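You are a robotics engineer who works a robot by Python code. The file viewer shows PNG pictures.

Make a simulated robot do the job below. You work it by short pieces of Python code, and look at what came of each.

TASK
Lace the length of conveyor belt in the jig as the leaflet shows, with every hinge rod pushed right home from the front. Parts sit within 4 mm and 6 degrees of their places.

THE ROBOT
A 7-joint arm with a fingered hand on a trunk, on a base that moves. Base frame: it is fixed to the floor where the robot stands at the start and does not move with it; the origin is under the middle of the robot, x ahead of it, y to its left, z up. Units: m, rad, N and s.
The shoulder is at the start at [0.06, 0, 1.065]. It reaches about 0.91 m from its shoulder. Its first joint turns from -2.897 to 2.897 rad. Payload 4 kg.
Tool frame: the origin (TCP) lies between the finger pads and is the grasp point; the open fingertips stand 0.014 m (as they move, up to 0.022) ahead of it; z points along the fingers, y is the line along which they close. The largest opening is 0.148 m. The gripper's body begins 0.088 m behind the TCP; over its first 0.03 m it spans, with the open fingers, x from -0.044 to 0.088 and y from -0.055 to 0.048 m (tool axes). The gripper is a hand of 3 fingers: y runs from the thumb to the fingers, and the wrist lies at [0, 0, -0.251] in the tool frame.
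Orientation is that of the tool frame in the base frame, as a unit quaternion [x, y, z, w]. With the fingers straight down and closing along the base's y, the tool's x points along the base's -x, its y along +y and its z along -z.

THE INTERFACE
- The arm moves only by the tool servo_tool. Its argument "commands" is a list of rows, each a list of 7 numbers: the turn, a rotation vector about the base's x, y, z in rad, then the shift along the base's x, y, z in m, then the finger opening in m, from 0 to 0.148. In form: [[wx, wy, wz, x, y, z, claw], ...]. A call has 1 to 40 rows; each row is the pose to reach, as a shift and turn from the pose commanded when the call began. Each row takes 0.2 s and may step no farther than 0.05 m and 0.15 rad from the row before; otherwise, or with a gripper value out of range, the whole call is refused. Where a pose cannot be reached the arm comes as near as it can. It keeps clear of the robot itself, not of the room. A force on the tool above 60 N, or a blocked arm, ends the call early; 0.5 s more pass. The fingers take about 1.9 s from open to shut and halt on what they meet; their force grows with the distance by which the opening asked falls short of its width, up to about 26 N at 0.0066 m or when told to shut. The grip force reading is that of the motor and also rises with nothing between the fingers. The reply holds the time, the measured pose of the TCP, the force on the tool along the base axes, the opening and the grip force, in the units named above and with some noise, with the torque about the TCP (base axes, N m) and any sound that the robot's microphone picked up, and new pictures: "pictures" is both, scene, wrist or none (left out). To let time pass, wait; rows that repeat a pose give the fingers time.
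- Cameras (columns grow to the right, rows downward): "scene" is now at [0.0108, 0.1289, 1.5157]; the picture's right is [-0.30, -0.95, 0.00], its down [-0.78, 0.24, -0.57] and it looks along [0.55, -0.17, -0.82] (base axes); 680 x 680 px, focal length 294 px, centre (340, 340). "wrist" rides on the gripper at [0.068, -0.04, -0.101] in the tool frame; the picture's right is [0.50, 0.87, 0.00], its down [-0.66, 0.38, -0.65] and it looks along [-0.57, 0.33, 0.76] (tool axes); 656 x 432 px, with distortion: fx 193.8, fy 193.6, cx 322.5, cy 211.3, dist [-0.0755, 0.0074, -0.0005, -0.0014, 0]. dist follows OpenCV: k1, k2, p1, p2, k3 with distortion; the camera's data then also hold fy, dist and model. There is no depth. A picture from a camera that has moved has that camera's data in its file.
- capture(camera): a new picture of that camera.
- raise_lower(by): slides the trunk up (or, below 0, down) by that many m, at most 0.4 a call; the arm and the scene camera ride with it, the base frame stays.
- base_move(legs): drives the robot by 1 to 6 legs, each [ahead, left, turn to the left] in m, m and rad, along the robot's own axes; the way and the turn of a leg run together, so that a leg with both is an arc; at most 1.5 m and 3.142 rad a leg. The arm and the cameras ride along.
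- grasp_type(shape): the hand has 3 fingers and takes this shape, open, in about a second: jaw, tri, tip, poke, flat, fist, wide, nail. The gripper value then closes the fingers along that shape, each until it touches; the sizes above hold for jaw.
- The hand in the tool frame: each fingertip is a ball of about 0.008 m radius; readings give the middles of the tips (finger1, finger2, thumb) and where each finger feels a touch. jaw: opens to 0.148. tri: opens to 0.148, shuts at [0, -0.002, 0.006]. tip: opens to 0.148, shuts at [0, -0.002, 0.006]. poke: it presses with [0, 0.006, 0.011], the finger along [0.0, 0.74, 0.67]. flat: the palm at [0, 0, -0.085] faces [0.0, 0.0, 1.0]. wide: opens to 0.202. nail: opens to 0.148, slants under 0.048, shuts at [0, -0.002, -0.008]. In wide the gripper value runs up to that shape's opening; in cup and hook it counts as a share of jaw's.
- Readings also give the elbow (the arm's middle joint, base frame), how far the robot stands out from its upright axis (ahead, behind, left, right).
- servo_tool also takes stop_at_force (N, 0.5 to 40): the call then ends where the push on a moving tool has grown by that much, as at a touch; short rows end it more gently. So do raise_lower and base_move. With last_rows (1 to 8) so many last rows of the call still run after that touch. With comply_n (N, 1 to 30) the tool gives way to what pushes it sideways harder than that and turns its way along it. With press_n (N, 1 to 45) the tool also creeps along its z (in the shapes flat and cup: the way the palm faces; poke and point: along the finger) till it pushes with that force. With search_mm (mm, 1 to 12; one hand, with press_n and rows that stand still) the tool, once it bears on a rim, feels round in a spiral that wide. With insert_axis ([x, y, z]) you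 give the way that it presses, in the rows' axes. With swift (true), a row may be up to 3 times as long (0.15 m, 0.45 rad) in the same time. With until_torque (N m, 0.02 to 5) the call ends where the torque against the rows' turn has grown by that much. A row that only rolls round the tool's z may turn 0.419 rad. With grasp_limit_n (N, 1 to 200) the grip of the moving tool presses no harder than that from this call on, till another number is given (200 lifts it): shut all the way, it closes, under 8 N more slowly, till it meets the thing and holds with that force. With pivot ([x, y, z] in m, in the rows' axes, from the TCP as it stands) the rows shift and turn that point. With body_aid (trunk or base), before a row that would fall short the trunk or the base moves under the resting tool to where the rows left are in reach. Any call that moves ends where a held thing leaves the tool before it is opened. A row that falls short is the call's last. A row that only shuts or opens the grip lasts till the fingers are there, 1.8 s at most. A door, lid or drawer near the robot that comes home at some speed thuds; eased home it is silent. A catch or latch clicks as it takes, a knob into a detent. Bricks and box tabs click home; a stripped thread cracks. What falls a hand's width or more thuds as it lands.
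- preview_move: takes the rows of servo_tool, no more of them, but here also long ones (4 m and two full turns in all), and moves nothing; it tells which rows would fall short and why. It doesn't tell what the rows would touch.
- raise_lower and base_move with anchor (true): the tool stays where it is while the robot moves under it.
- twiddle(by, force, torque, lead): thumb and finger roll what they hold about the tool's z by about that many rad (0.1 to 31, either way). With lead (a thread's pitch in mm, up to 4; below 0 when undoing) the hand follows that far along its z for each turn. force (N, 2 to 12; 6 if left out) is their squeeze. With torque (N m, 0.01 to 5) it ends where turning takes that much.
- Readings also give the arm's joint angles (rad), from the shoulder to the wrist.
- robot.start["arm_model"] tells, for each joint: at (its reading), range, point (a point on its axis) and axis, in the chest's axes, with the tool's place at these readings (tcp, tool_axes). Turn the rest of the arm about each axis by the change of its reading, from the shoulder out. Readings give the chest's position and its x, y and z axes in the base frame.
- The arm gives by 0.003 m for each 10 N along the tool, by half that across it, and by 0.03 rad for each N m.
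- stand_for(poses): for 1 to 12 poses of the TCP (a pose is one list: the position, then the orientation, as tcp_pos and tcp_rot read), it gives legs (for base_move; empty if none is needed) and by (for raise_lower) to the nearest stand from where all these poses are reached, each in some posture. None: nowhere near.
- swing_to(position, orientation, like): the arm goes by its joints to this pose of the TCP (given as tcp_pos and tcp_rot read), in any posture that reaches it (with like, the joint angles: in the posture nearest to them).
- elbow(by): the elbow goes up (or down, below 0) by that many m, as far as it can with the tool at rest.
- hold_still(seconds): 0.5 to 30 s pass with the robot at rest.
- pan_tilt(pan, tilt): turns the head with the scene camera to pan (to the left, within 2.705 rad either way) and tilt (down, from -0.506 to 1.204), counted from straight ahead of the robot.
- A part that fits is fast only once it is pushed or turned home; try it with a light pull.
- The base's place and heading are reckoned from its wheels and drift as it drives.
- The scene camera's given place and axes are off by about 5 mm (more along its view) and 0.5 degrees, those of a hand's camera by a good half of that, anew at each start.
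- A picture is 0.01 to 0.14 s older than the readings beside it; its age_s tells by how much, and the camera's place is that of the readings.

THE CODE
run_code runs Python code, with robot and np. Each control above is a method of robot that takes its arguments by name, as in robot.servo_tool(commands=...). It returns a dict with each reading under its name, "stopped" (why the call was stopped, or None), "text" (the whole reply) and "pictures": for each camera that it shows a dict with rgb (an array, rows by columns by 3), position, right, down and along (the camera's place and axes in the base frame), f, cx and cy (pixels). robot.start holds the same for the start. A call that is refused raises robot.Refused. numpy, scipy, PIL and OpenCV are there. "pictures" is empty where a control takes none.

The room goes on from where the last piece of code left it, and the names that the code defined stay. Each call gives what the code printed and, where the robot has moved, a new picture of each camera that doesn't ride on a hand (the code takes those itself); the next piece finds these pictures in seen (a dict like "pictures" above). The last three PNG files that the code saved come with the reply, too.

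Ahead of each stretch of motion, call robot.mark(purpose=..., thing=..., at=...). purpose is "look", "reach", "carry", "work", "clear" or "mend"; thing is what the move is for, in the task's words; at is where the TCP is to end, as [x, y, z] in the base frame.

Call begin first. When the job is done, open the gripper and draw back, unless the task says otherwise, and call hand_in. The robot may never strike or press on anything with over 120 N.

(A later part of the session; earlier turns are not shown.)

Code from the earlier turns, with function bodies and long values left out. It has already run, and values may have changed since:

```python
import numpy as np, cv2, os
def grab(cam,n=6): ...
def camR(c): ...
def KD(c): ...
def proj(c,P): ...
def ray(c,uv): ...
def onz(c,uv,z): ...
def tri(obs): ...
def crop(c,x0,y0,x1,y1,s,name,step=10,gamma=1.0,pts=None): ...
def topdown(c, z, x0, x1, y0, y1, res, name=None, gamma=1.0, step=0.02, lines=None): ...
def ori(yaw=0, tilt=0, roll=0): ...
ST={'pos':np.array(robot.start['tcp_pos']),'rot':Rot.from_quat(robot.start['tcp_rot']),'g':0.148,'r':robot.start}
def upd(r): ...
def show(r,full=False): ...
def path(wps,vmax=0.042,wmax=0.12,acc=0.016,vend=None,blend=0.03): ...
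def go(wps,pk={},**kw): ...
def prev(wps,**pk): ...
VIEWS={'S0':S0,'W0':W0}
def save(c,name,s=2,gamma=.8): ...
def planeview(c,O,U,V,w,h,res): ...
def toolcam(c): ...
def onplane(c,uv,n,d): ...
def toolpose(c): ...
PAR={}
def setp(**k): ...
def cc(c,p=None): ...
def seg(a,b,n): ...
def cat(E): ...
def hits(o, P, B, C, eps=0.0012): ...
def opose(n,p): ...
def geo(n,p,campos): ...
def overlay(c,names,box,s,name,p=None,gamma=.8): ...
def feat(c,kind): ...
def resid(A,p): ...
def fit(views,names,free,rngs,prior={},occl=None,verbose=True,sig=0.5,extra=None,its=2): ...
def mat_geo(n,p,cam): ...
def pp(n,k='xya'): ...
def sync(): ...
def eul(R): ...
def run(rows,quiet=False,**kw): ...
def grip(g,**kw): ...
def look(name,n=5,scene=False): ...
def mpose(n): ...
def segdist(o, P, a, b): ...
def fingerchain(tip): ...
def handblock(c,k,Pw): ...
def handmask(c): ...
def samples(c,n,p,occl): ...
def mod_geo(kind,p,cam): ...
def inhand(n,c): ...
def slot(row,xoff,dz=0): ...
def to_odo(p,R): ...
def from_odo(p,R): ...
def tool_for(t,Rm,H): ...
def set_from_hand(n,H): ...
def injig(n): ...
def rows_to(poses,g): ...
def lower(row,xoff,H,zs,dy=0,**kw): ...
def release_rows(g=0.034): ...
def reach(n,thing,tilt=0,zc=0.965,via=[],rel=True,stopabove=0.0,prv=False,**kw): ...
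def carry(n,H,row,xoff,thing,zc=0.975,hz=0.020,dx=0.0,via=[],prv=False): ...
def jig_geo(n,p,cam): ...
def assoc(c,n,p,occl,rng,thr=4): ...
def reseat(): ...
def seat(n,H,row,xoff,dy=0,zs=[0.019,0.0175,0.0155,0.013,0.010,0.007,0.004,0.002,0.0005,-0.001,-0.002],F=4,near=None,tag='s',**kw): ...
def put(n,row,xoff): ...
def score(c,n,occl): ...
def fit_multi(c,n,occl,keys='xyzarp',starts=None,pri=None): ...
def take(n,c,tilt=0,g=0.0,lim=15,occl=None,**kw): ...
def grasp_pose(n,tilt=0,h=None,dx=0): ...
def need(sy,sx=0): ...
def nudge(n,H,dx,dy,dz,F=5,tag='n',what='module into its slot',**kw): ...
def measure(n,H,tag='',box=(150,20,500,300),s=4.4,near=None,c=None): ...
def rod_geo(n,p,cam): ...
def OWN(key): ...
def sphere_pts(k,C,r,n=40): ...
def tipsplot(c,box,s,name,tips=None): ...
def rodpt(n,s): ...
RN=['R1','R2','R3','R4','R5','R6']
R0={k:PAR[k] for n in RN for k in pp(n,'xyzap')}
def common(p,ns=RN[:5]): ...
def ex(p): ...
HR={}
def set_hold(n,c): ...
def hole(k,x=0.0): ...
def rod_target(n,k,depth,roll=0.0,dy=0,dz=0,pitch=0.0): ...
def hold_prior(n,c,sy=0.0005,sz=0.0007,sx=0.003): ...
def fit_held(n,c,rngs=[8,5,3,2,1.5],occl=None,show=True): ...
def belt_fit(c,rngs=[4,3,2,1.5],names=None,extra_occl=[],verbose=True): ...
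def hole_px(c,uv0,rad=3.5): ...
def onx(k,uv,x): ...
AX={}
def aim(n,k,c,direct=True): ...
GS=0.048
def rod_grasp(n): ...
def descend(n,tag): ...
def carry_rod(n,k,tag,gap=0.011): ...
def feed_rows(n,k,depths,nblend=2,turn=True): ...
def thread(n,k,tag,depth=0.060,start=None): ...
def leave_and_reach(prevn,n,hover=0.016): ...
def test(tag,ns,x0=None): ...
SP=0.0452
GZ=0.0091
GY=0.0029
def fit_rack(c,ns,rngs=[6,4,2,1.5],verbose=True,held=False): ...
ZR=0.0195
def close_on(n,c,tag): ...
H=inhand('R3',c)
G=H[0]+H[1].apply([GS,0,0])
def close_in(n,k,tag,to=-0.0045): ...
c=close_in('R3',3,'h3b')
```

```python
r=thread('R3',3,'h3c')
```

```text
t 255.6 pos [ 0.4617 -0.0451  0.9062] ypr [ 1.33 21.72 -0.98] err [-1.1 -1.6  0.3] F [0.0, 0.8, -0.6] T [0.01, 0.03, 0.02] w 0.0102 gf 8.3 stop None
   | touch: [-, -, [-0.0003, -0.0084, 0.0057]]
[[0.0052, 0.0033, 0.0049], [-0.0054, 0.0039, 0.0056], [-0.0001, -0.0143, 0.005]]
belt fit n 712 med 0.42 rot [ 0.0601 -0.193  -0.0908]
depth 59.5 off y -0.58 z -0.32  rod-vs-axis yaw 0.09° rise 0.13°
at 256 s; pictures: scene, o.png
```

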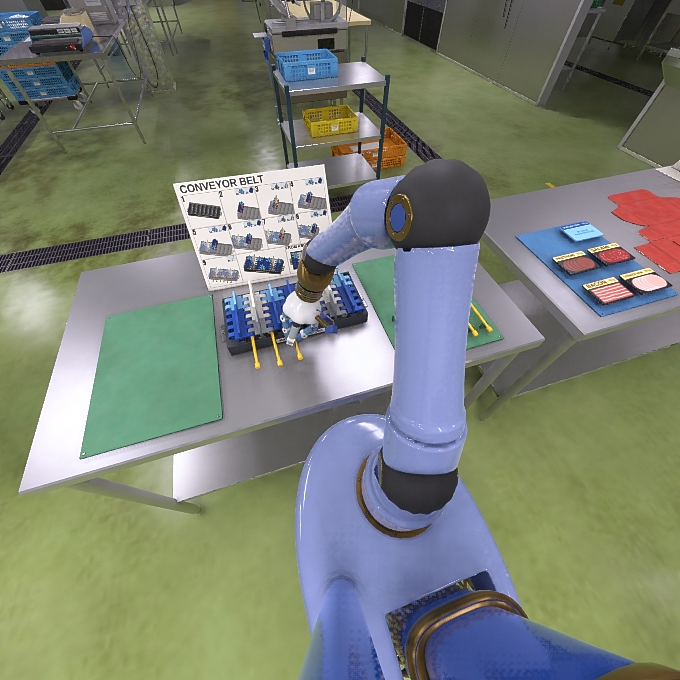

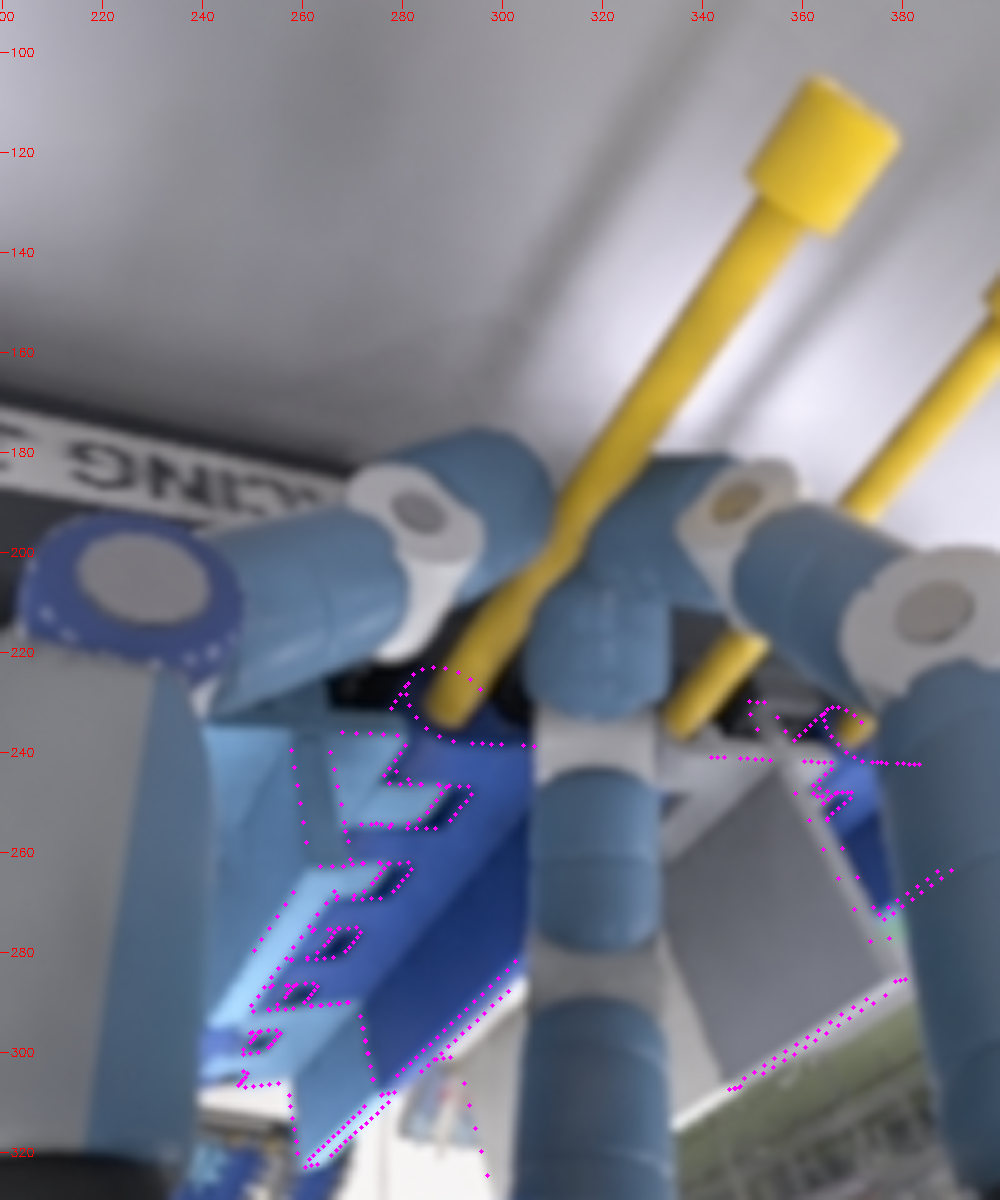

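```python
def fetch(prevn,n):
    i=RN.index(n); t=n.lower()
    r=leave_and_reach(prevn,n)
    c=look(t+'a',5,scene=True); fit_rack(c,RN[i:])
    c=descend(n,t+'b'); H=inhand(n,c); G=H[0]+H[1].apply([GS,0,0])
    if not ST['r']['stopped'] and abs(G[2]-GZ)<0.002 and abs(G[1]+GY)<0.002:
        c=close_on(n,c,t+'c')
    overlay(c,RN[i:i+3],(220,80,420,300),5,'o.png'); return c
c=fetch('R3','R4')
```

```text
t 256.5 pos [ 0.4619 -0.0451  0.9061] ypr [ 1.32 21.72 -0.95] err [-0.9 -1.6  0.1] F [-1.3, -0.1, -0.9] T [0.02, -0.01, 0.02] w 0.0218 gf 0.0 stop None
   | mean force: [-0.35, 0.02, -0.25]
t 260.0 pos [ 0.4064 -0.4709  0.8996] ypr [-0.1   0.39  0.32] err [-0.8  0.  -0.9] F [-1.2, 0.5, -0.3] T [0.0, 0.0, 0.02] w 0.0304 gf 0.1 stop None
n 269 of 270 median |r| 0.09
R4x 359.84(0.26)  R4y -474.53(0.16)  R4z 20.15(0.47)  R4a 0.06°(0.14)  R5x 359.87(0.24)  R5y -519.72(0.13)  R5z 20.15(0.50)  R5a -0.11°(0.28)  R6x 360.09(0.27)  R6y -564.89(0.19)  R6z 20.14(0.47)  R6a -0.19°(0.17)
z 20.15 grasp point in tool [ 0.4639 -3.9068 24.3826] dir [-1.      0.0006  0.0055]
t 261.1 pos [ 0.4067 -0.4716  0.8837] ypr [-0.13 -0.13  0.12] err [-0.2  0.2 -1.5] F [0.1, -0.1, 0.1] T [-0.03, 0.02, 0.01] w 0.026 gf 0.1 stop None
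z 18.26 grasp point in tool [ 0.3314 -2.4588 10.4041] dir [-1.      0.0009  0.0022]
t 262.6 pos [ 0.4067 -0.4713  0.8833] ypr [-0.13 -0.12  0.13] err [-0.2  0.2 -0.9] F [-0.7, 1.3, 1.1] T [0.01, -0.02, 0.01] w 0.0093 gf 2.3 stop None
   | touch: [[0.0068, -0.001, 0.0071], -, [-0.0001, -0.0085, 0.0068]]
[[0.007, 0.0055, 0.0072], [-0.0099, 0.0074, 0.0056], [0.0002, -0.0154, 0.0067]]
t 263.3 pos [ 0.4056 -0.4722  0.8838] ypr [-0.1  -0.15  0.14] err [-1.3 -0.7 -0.4] F [-0.1, 0.0, 0.0] T [0.0, 0.02, -0.02] w 0.0089 gf 7.7 stop None
   | mean force: [-0.69, 0.53, 0.14]
   | touch: [[0.0029, 0.0005, 0.0063], -, [-0.0006, -0.0081, 0.007]]
[[0.0054, 0.0045, 0.0049], [-0.0065, 0.0048, 0.0038], [0.0006, -0.0141, 0.0047]]
z 19.44 grasp point in tool [-0.5091 -3.284   9.3434] dir [-1.     -0.0001  0.0025]
held at s 47.5 G [ 0.     -3.284   9.3422] dir [-1.     -0.0001  0.0025]
n 105 of 106 median |r| 0.14
R4x 359.88(0.25)  R4y -475.35(0.34)  R4z 19.44(0.93)  R4a -0.00°(0.23)  R4p -0.13°(0.59)
G now [ 0.0176 -3.3372  9.2376] dir [-1.     -0.0005  0.0003] tip [-103.0737   -3.3839    9.2636]
at 263 s; pictures: scene, o.png
```

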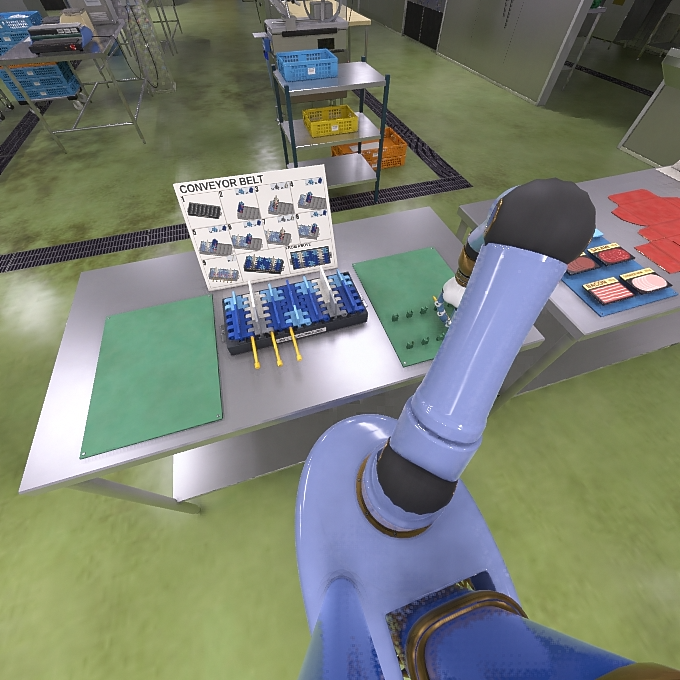

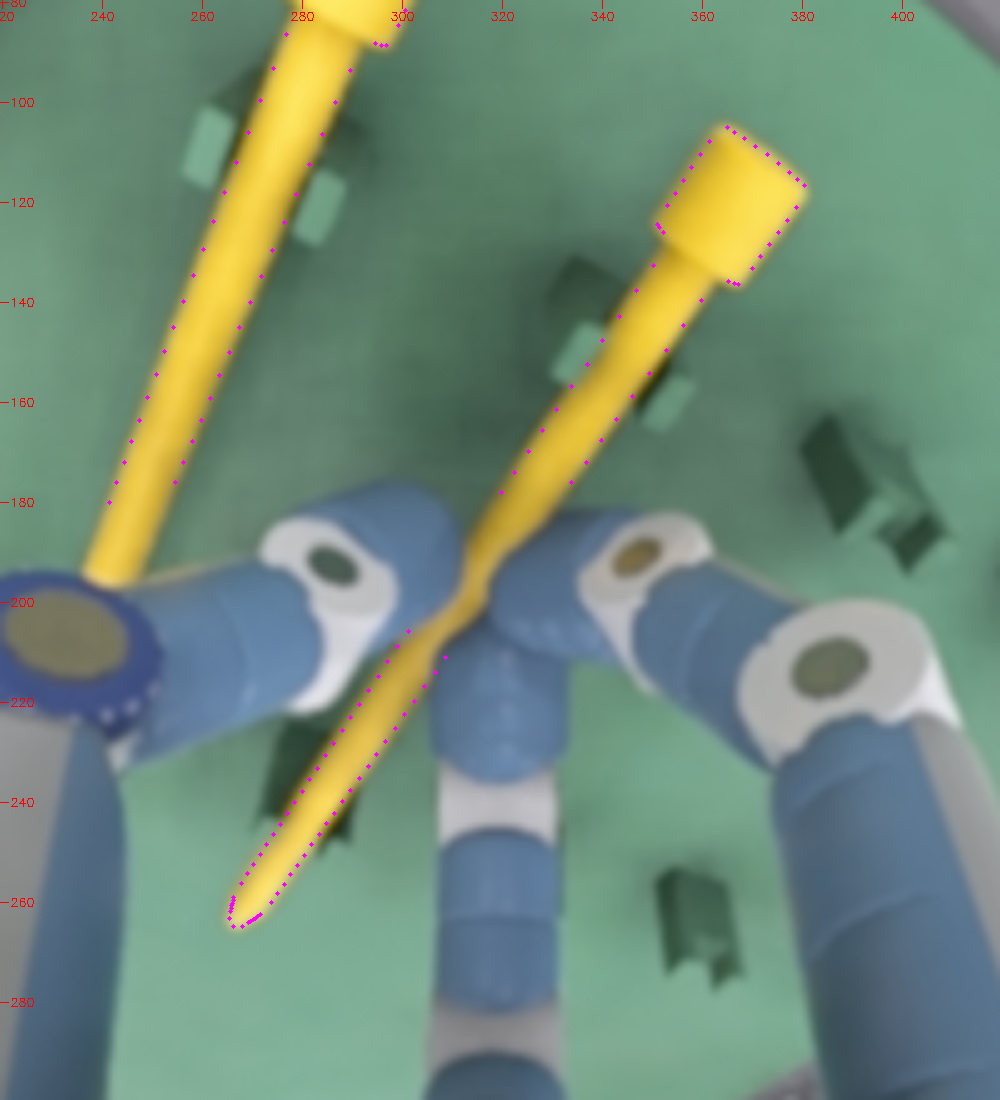

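```python
c=carry_rod('R4',4,'h4a')
```

```text
15 every row is in reach
t 266.7 pos [ 0.3908 -0.0958  0.9074] ypr [ 0.05 21.73 -0.23] err [-2.1  0.6  0.4] F [0.1, -0.3, 0.7] T [-0.01, 0.01, -0.03] w 0.0088 gf 8.1 stop None
   | touch: [[0.0022, 0.0009, 0.0061], -, [0.0001, -0.0078, 0.0068]]
[[0.0048, 0.0042, 0.0059], [-0.0065, 0.0048, 0.0038], [0.0006, -0.0141, 0.0047]]
n 105 of 106 median |r| 0.16
R4x 344.54(0.25)  R4y -95.34(0.65)  R4z 42.14(0.79)  R4a 0.20°(0.44)  R4p -0.08°(0.53)
G now [-0.2893 -3.3373  9.6049] dir [-1.      0.0009 -0.005 ] tip [-103.3792   -3.2406    9.0843]
belt fit n 819 med 0.35 rot [ 0.1425 -0.2612 -0.0933]
hole px [262.8328 268.6516] [262.6729 268.9206] corr [ 0.     -0.2161  0.2925]
depth -10.6 off y 0.95 z 0.06  rod-vs-axis yaw 0.20° rise -0.18°
at 267 s; pictures: scene, o.png, w.png
```

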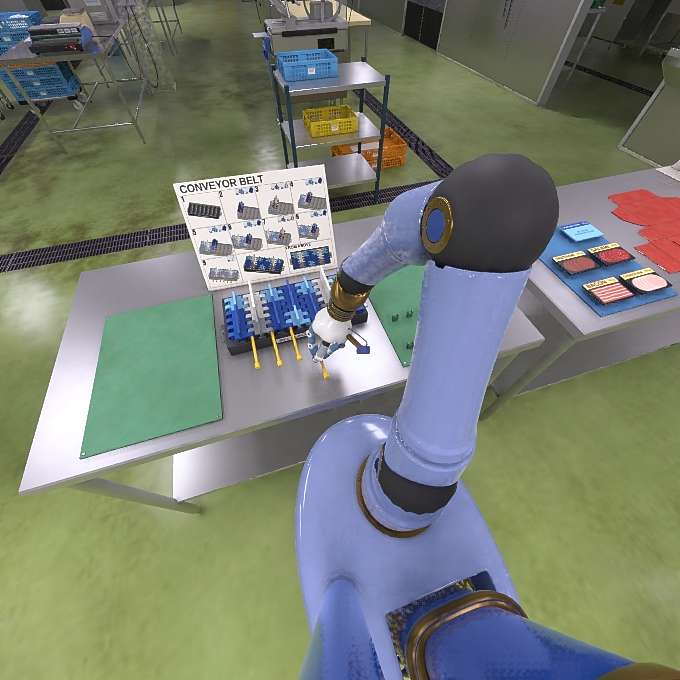

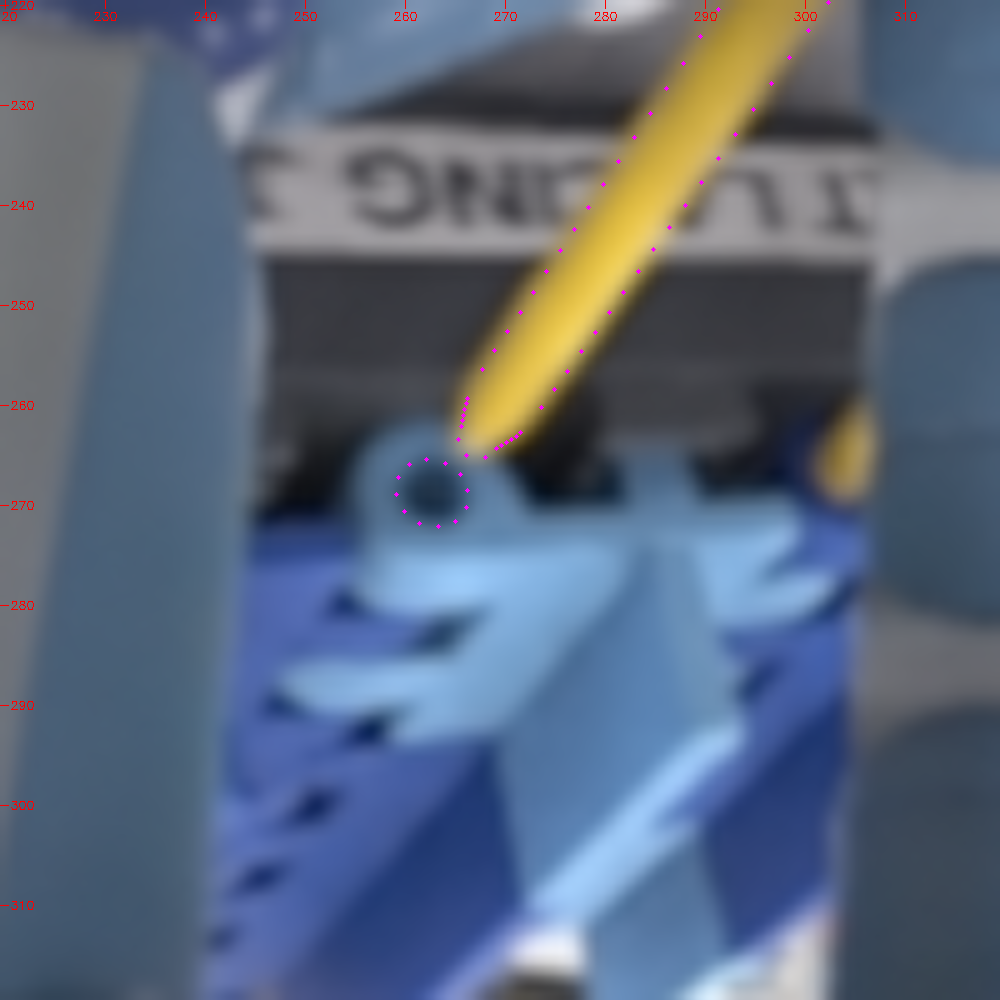

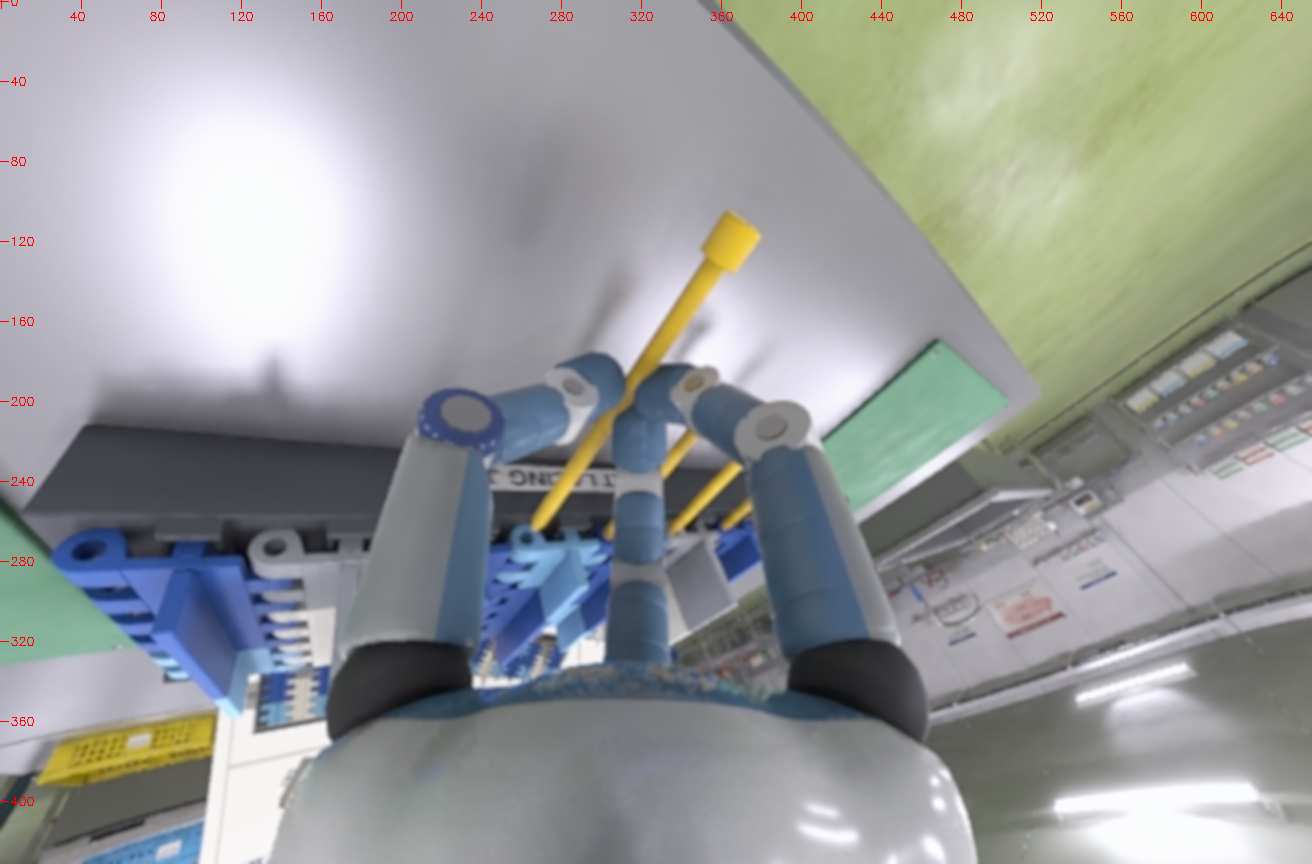

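```python
r=thread('R4',4,'h4b')
```

```text
t 270.5 pos [ 0.4627 -0.0969  0.9063] ypr [ 0.05 21.89 -0.23] err [-0.7  0.3 -0.4] F [-0.2, 1.1, -0.5] T [0.03, -0.03, 0.03] w 0.0088 gf 8.1 stop None
   | touch: [[0.0006, 0.0011, 0.006], -, [0.0001, -0.0077, 0.0074]]
[[0.0048, 0.0042, 0.0059], [-0.0065, 0.0048, 0.0038], [-0.0001, -0.0135, 0.0052]]
belt fit n 819 med 0.36 rot [ 0.3029 -0.3228 -0.1051]
depth 59.5 off y -0.46 z -2.07  rod-vs-axis yaw 0.20° rise -0.25°
at 270 s; pictures: scene, o.png
```

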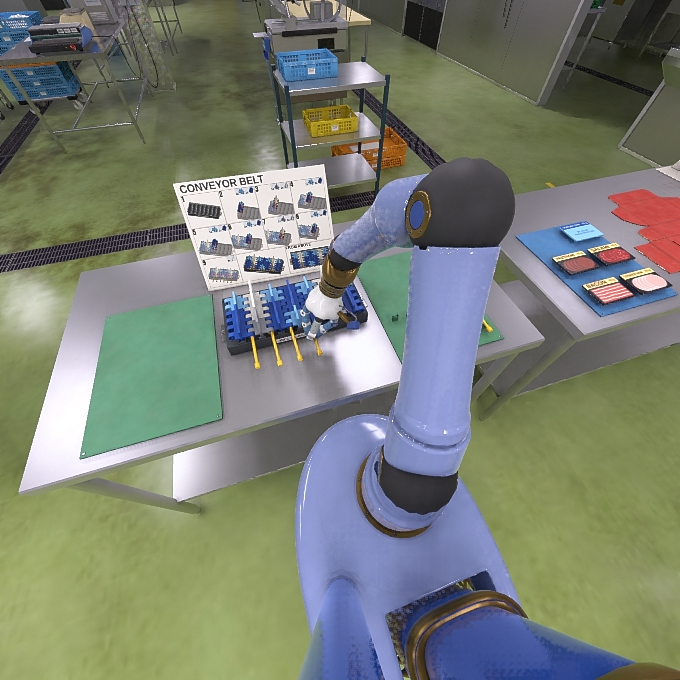

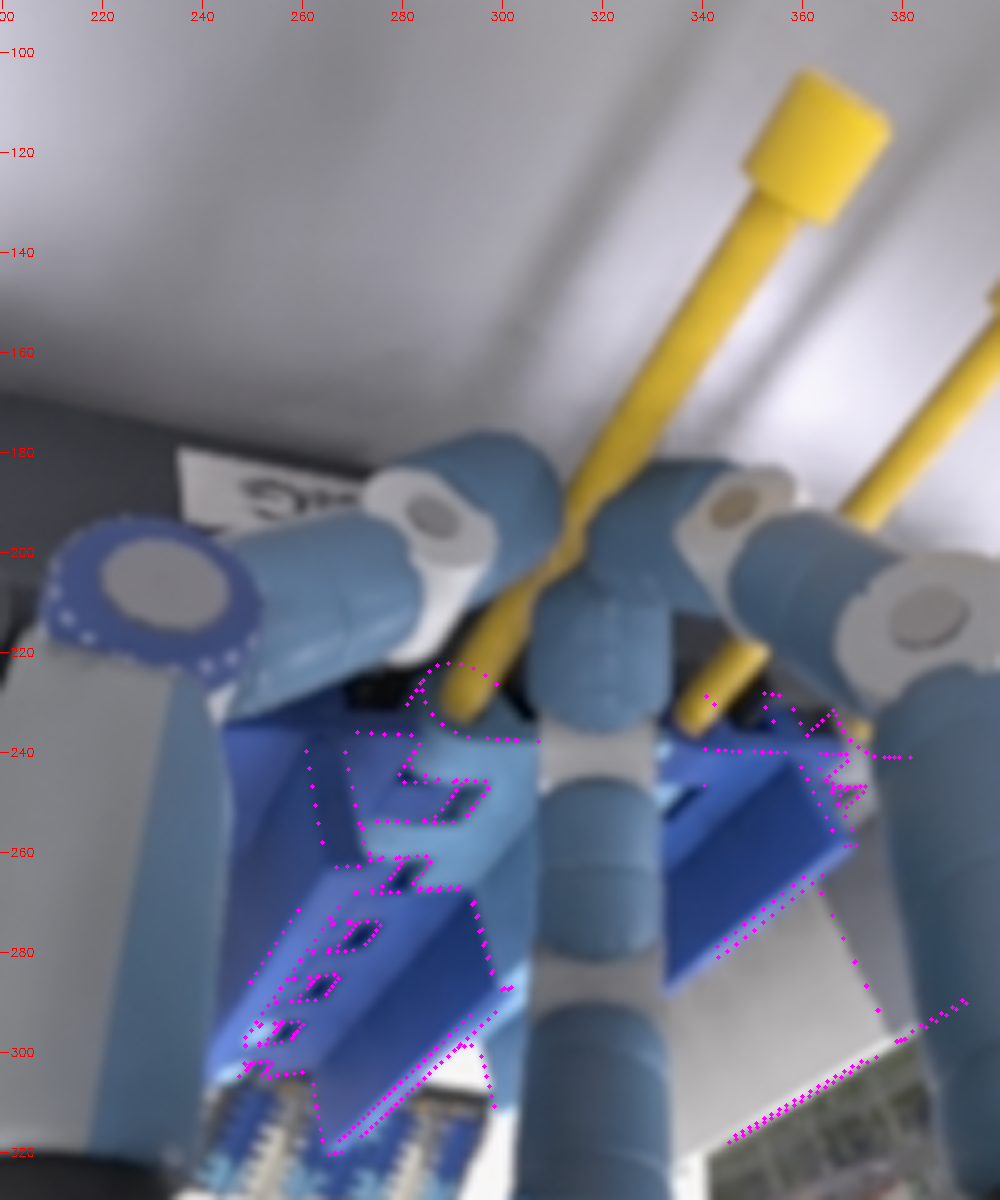

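```python
keep=dict(PAR)
def test2(tag,ns,m):
    c=VIEWS[tag]
    for n in ns: setp(**{n+'x':0.360,n+'y':R0[n+'y']-0.0005,n+'z':0.020,n+'a':0.0,n+'p':0.0})
    vis=ns[:m]
    def ex(p):
        return np.array([0.0]+[(p[n+'z']-p[vis[0]+'z'])/0.0002 for n in vis[1:]]+[(p[vis[i]+'y']-p[vis[i+1]+'y']-SP)/0.0002 for i in range(len(vis)-1)])
    fit([c],vis,sum([pp(n,'xyza') for n in vis],[]),[6,4,2,1.5,1.5],extra=ex,verbose=False)
    H=inhand(ns[0],c); d=H[1].apply([1,0,0]); G=H[0]-H[0][0]/d[0]*d
    return np.round(G[1:]*1e3,2)
for tag,i in [('r1b',0),('r2a',1),('r2b',1),('r3a',2),('r3b',2),('r4a',3),('r4b',3)]:
    print(tag,[test2(tag,RN[i:],m) for m in (4,3,2,1)])
PAR.update(keep)
```

```text
r1b [array([-2.41,  6.15]), array([-2.43,  6.07]), array([-2.45,  5.98]), array([-2.49,  5.88])]
r2a [array([-2.89, 26.47]), array([-2.9 , 26.42]), array([-2.92, 26.35]), array([-3.  , 26.12])]
r2b [array([-2.69, 10.2 ]), array([-2.72, 10.05]), array([-2.77,  9.87]), array([-2.88,  9.58])]
r3a [array([-2.5 , 25.82]), array([-2.52, 25.7 ]), array([-2.54, 25.62]), array([-2.56, 25.58])]
r3b [array([-2.59,  8.81]), array([-2.6 ,  8.76]), array([-2.58,  8.83]), array([-2.8 ,  8.24])]
r4a [array([-3.91, 24.39]), array([-3.91, 24.39]), array([-3.94, 24.25]), array([-4.  , 24.06])]
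r4b [array([-2.46, 10.4 ]), array([-2.46, 10.4 ]), array([-2.5 , 10.27]), array([-2.52, 10.21])]
at 270 s; pictures: none, as the robot has not moved
```

```python
def fit_rack(c,ns,rngs=[6,4,2,1.5],verbose=True,held=False):
    vis=ns[:4]
    for n in vis: PAR[n+'p']=0.0
    z0=PAR[vis[0]+'z']
    def ex(p):
        r=[(p[n+'z']-p[vis[0]+'z'])/(0.0007 if held else 0.0002) for n in vis[1:]]+[(p[vis[i]+'y']-p[vis[i+1]+'y']-SP)/(0.0007 if held and i==0 else 0.0002) for i in range(len(vis)-1)]
        return np.array(r+[(p[vis[0]+'z']-z0)/(0.001 if held else 0.01)])
    fit([c],vis,sum([pp(n,'xyza') for n in vis],[]),rngs,extra=ex,verbose=verbose)
    n=ns[0]; H=inhand(n,c); print('z %.2f'%(PAR[n+'z']*1e3),'grasp point in tool',(H[0]+H[1].apply([GS,0,0]))*1e3,'dir',H[1].apply([1,0,0]))
GZ=0.0090
c=fetch('R4','R5')
```

```text
t 271.7 pos [ 0.463  -0.0972  0.9064] ypr [ 0.03 21.85 -0.12] err [-0.5 -0.1 -0.2] F [-0.8, 0.1, -0.5] T [0.01, 0.0, 0.0] w 0.0224 gf 0.0 stop None
   | mean force: [-0.22, 0.36, 0.06]
t 274.9 pos [ 0.4063 -0.5193  0.8993] ypr [-0.51  0.16  0.22] err [ 0.7 -2.  -0.4] F [0.4, 0.4, 0.5] T [-0.01, -0.01, -0.01] w 0.0314 gf 0.0 stop None
n 186 of 186 median |r| 0.10
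R5x 359.93(0.27)  R5y -520.20(0.20)  R5z 20.38(0.68)  R5a -0.04°(0.14)  R6x 359.97(0.24)  R6y -565.39(0.15)  R6z 20.38(0.70)  R6a -0.16°(0.31)
z 20.38 grasp point in tool [ 0.3311 -1.1605 23.8961] dir [-1.      0.0061  0.0038]
t 276.1 pos [ 0.4049 -0.5157  0.8846] ypr [0.08 0.07 0.23] err [-0.5 -0.2 -0.2] F [-0.3, -0.7, 0.2] T [-0.02, 0.03, -0.01] w 0.0258 gf 0.1 stop None
z 20.50 grasp point in tool [-0.7156 -4.1376  9.1355] dir [-1.     -0.0021  0.0041]
t 277.4 pos [ 0.4041 -0.518   0.8845] ypr [0.12 0.05 0.31] err [-1.3 -1.5 -0.2] F [-0.7, -1.1, 0.6] T [-0.01, -0.01, -0.04] w 0.0068 gf 1.7 stop None
   | touch: [[0.0087, -0.0015, 0.0066], [-0.0113, -0.0002, 0.0068], [0.0003, -0.008, 0.0072]]
[[0.0091, 0.0055, 0.007], [-0.0107, 0.0065, 0.0062], [0.0006, -0.0136, 0.0073]]
t 278.1 pos [ 0.4041 -0.518   0.8842] ypr [0.12 0.06 0.31] err [-1.3 -1.6 -0.5] F [-0.3, 0.4, -0.4] T [0.01, -0.02, 0.02] w 0.0068 gf 8.1 stop None
   | mean force: [-0.05, -0.13, 0.34]
   | touch: [[0.0028, 0.0018, 0.0052], [-0.0041, 0.0023, 0.0054], [0.0001, -0.0069, 0.0054]]
[[0.0057, 0.0055, 0.004], [-0.0055, 0.0053, 0.004], [0.0001, -0.0135, 0.0059]]
z 20.67 grasp point in tool [-1.4778 -2.6639  8.5487] dir [-1.     -0.0006  0.0054]
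held at s 46.5 G [ 0.     -2.663   8.5407] dir [-1.     -0.0006  0.0054]
n 106 of 107 median |r| 0.12
R5x 359.42(0.25)  R5y -520.80(0.34)  R5z 21.09(0.90)  R5a 0.33°(0.23)  R5p 0.40°(0.57)
G now [ 0.0143 -2.678   8.4486] dir [-0.9999  0.0015  0.0123] tip [-104.0377   -2.527     9.7322]
at 278 s; pictures: scene, o.png
```

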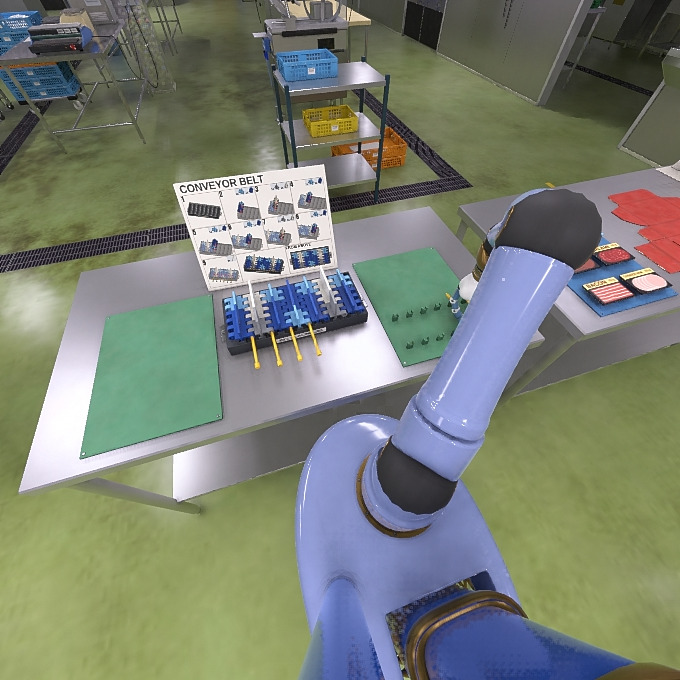

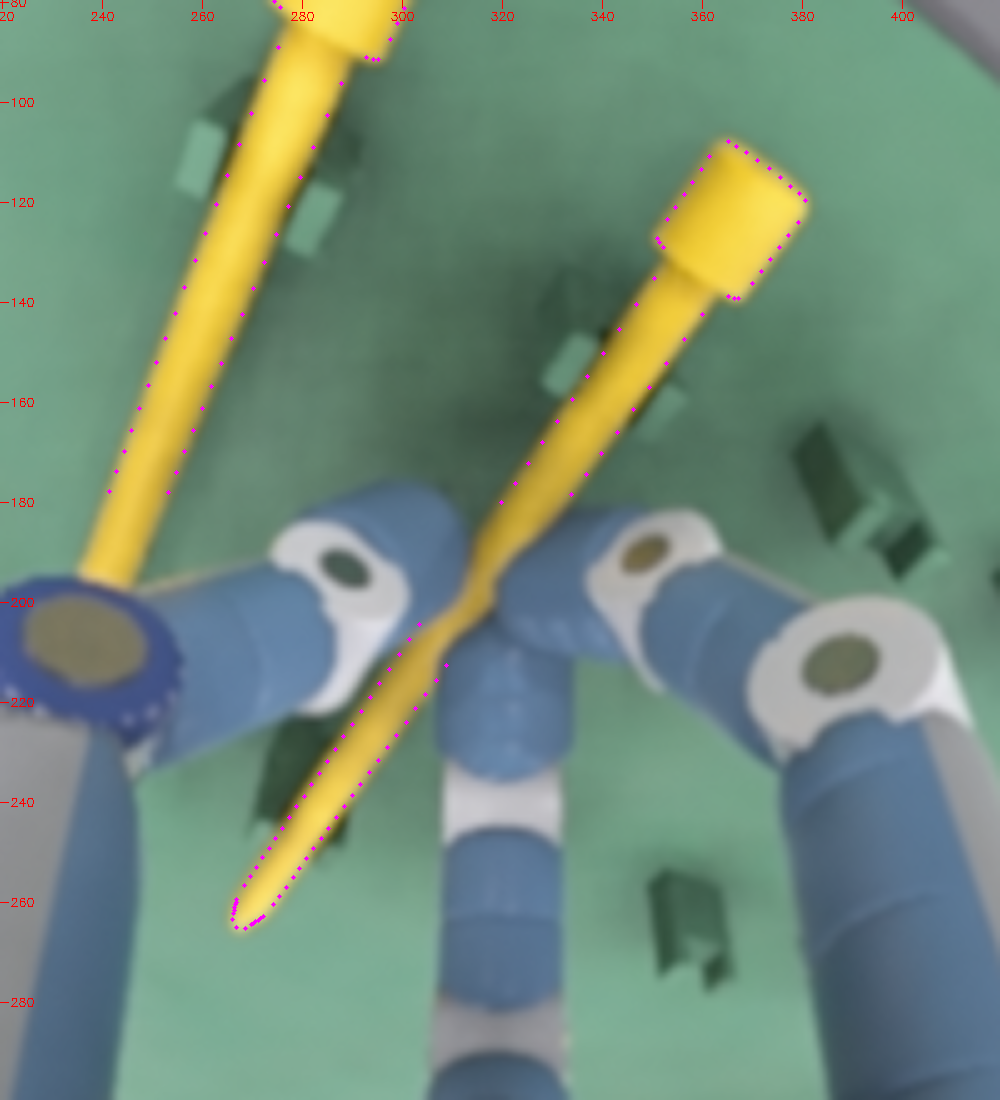

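```python
c=carry_rod('R5',5,'h5a')
```

```text
15 every row is in reach
t 281.6 pos [ 0.3914 -0.1473  0.9041] ypr [-0.04 21.52  0.18] err [-0.4 -0.8 -2. ] F [0.9, -0.7, 0.6] T [0.07, 0.04, -0.03] w 0.0068 gf 8.0 stop None
   | touch: [[0.0023, 0.0014, 0.0055], [-0.0034, 0.0021, 0.0047], [-0.0005, -0.007, 0.0056]]
[[0.0057, 0.0055, 0.004], [-0.0067, 0.0043, 0.0036], [0.0001, -0.0135, 0.0059]]
n 106 of 106 median |r| 0.22
R5x 346.41(0.27)  R5y -146.88(0.65)  R5z 41.64(0.76)  R5a 0.74°(0.44)  R5p 1.76°(0.50)
G now [-0.4477 -2.4207  8.6445] dir [-0.9994 -0.0006  0.0359] tip [-104.4406   -2.4803   12.381 ]
belt fit n 568 med 0.41 rot [ 0.2608 -0.2556  0.0527]
hole px [263.2059 271.4503] [263.4088 271.2956] corr [ 0.      0.2399 -0.158 ]
depth -10.7 off y 2.32 z -5.16  rod-vs-axis yaw 0.59° rise -2.01°
at 282 s; pictures: scene, o.png, w.png
```

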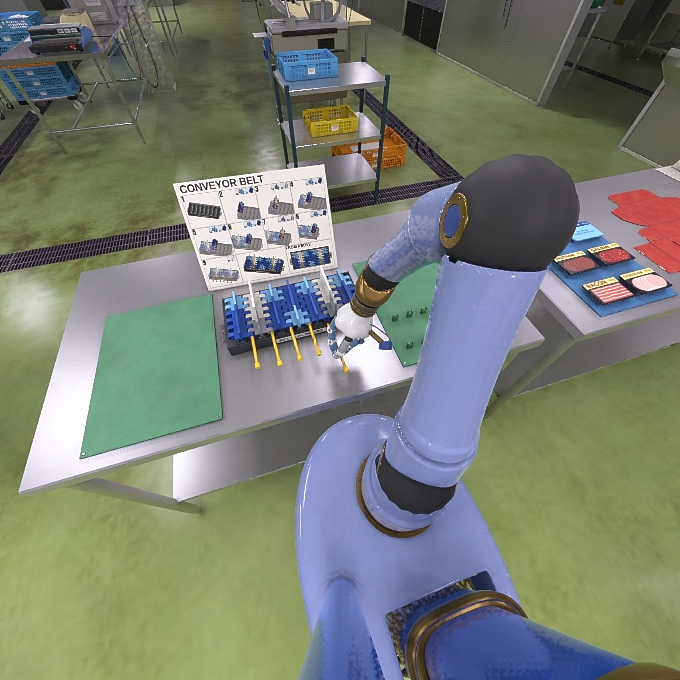

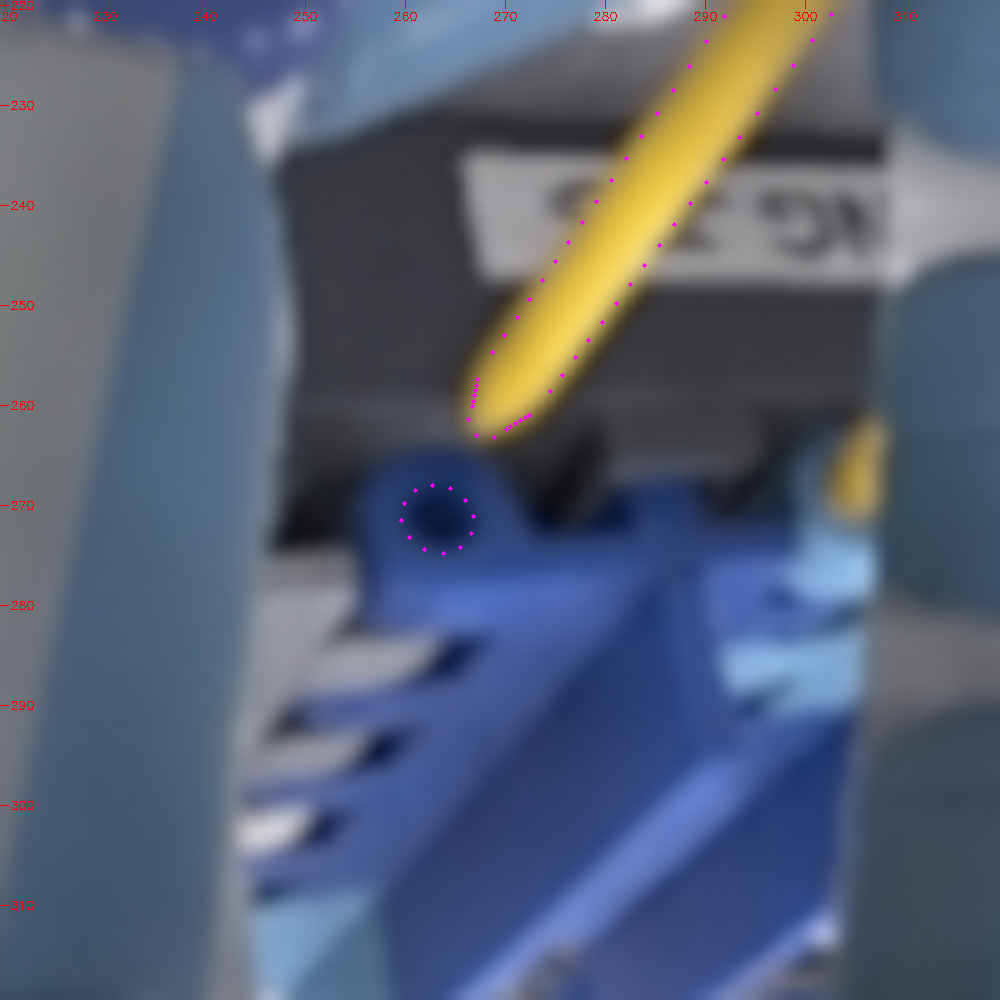

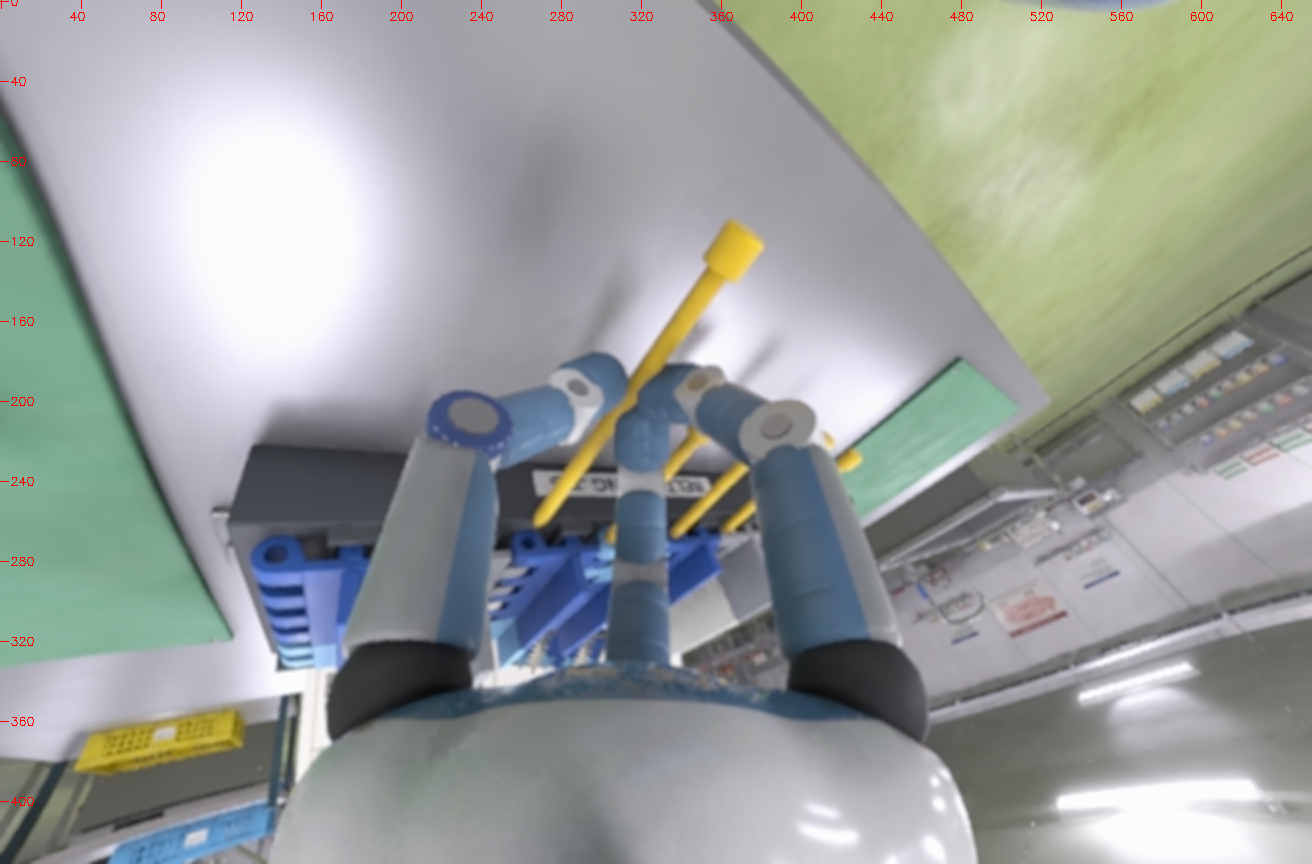

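```python
c=close_in('R5',5,'h5b',to=-0.0055)
```

```text
t 282.7 pos [ 0.3964 -0.1489  0.908 ] ypr [ 0.29 22.14  2.41] err [-0.2 -1.1  0.3] F [0.8, -0.1, 1.0] T [0.03, -0.04, -0.02] w 0.0068 gf 8.7 stop None
   | touch: [[0.0026, 0.002, 0.0048], [-0.0033, 0.0019, 0.0047], [-0.0009, -0.0071, 0.0066]]
n 106 of 106 median |r| 0.21
R5x 351.72(0.29)  R5y -147.84(0.66)  R5z 43.71(0.75)  R5a 0.11°(0.45)  R5p -0.45°(0.51)
G now [-0.405  -2.4251  8.6426] dir [-0.9995 -0.002   0.0327] tip [-104.4092   -2.6356   12.0419]
belt fit n 546 med 0.52 rot [-0.2253 -0.1115 -0.0481]
depth -5.6 off y -0.59 z 1.44  rod-vs-axis yaw 0.05° rise 0.34°
at 283 s; pictures: scene, o.png
```

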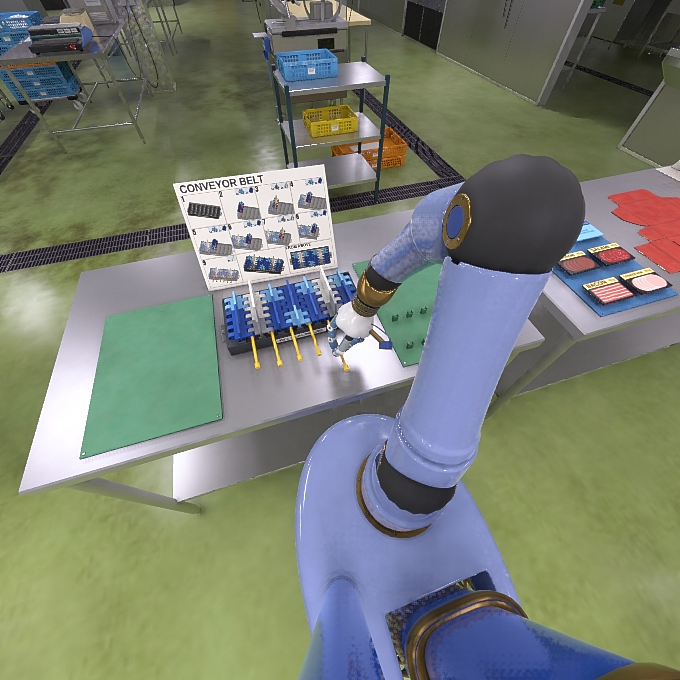

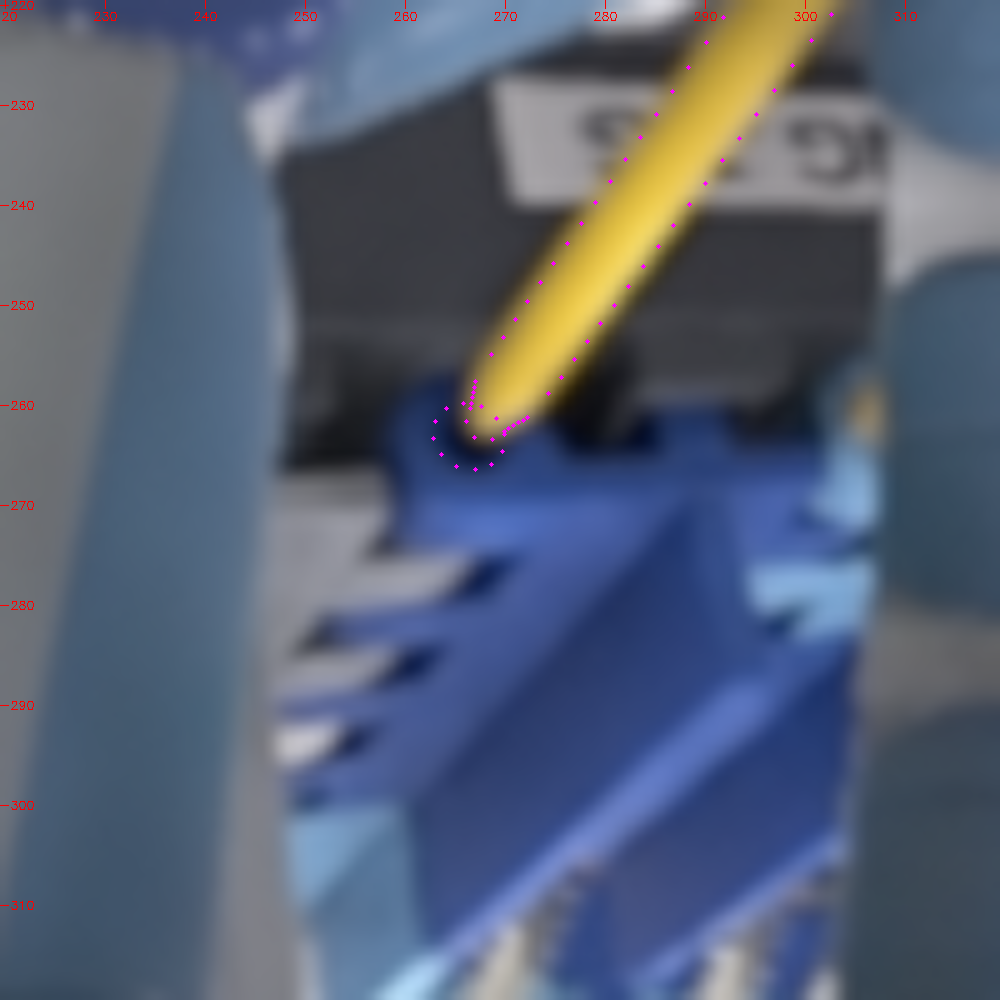

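```python
h,d=AX[5]; AX[5]=(h+[0,0,-0.0003],d)
r=thread('R5',5,'h5c')
```

```text
t 286.0 pos [ 0.4624 -0.1476  0.9056] ypr [-0.16 22.02  2.18] err [ 0.2 -0.3 -1. ] F [-0.7, -0.6, 0.1] T [0.02, 0.0, 0.0] w 0.0068 gf 8.4 stop None
   | touch: [[0.0029, 0.0013, 0.0054], -, [-0.0003, -0.0071, 0.006]]
[[0.0057, 0.0055, 0.004], [-0.0059, 0.0046, 0.0041], [0.0001, -0.0135, 0.0059]]
belt fit n 537 med 0.40 rot [ 0.1755 -0.2718  0.0239]
depth 61.0 off y -0.69 z 0.25  rod-vs-axis yaw -0.39° rise -0.03°
at 286 s; pictures: scene, o.png
```

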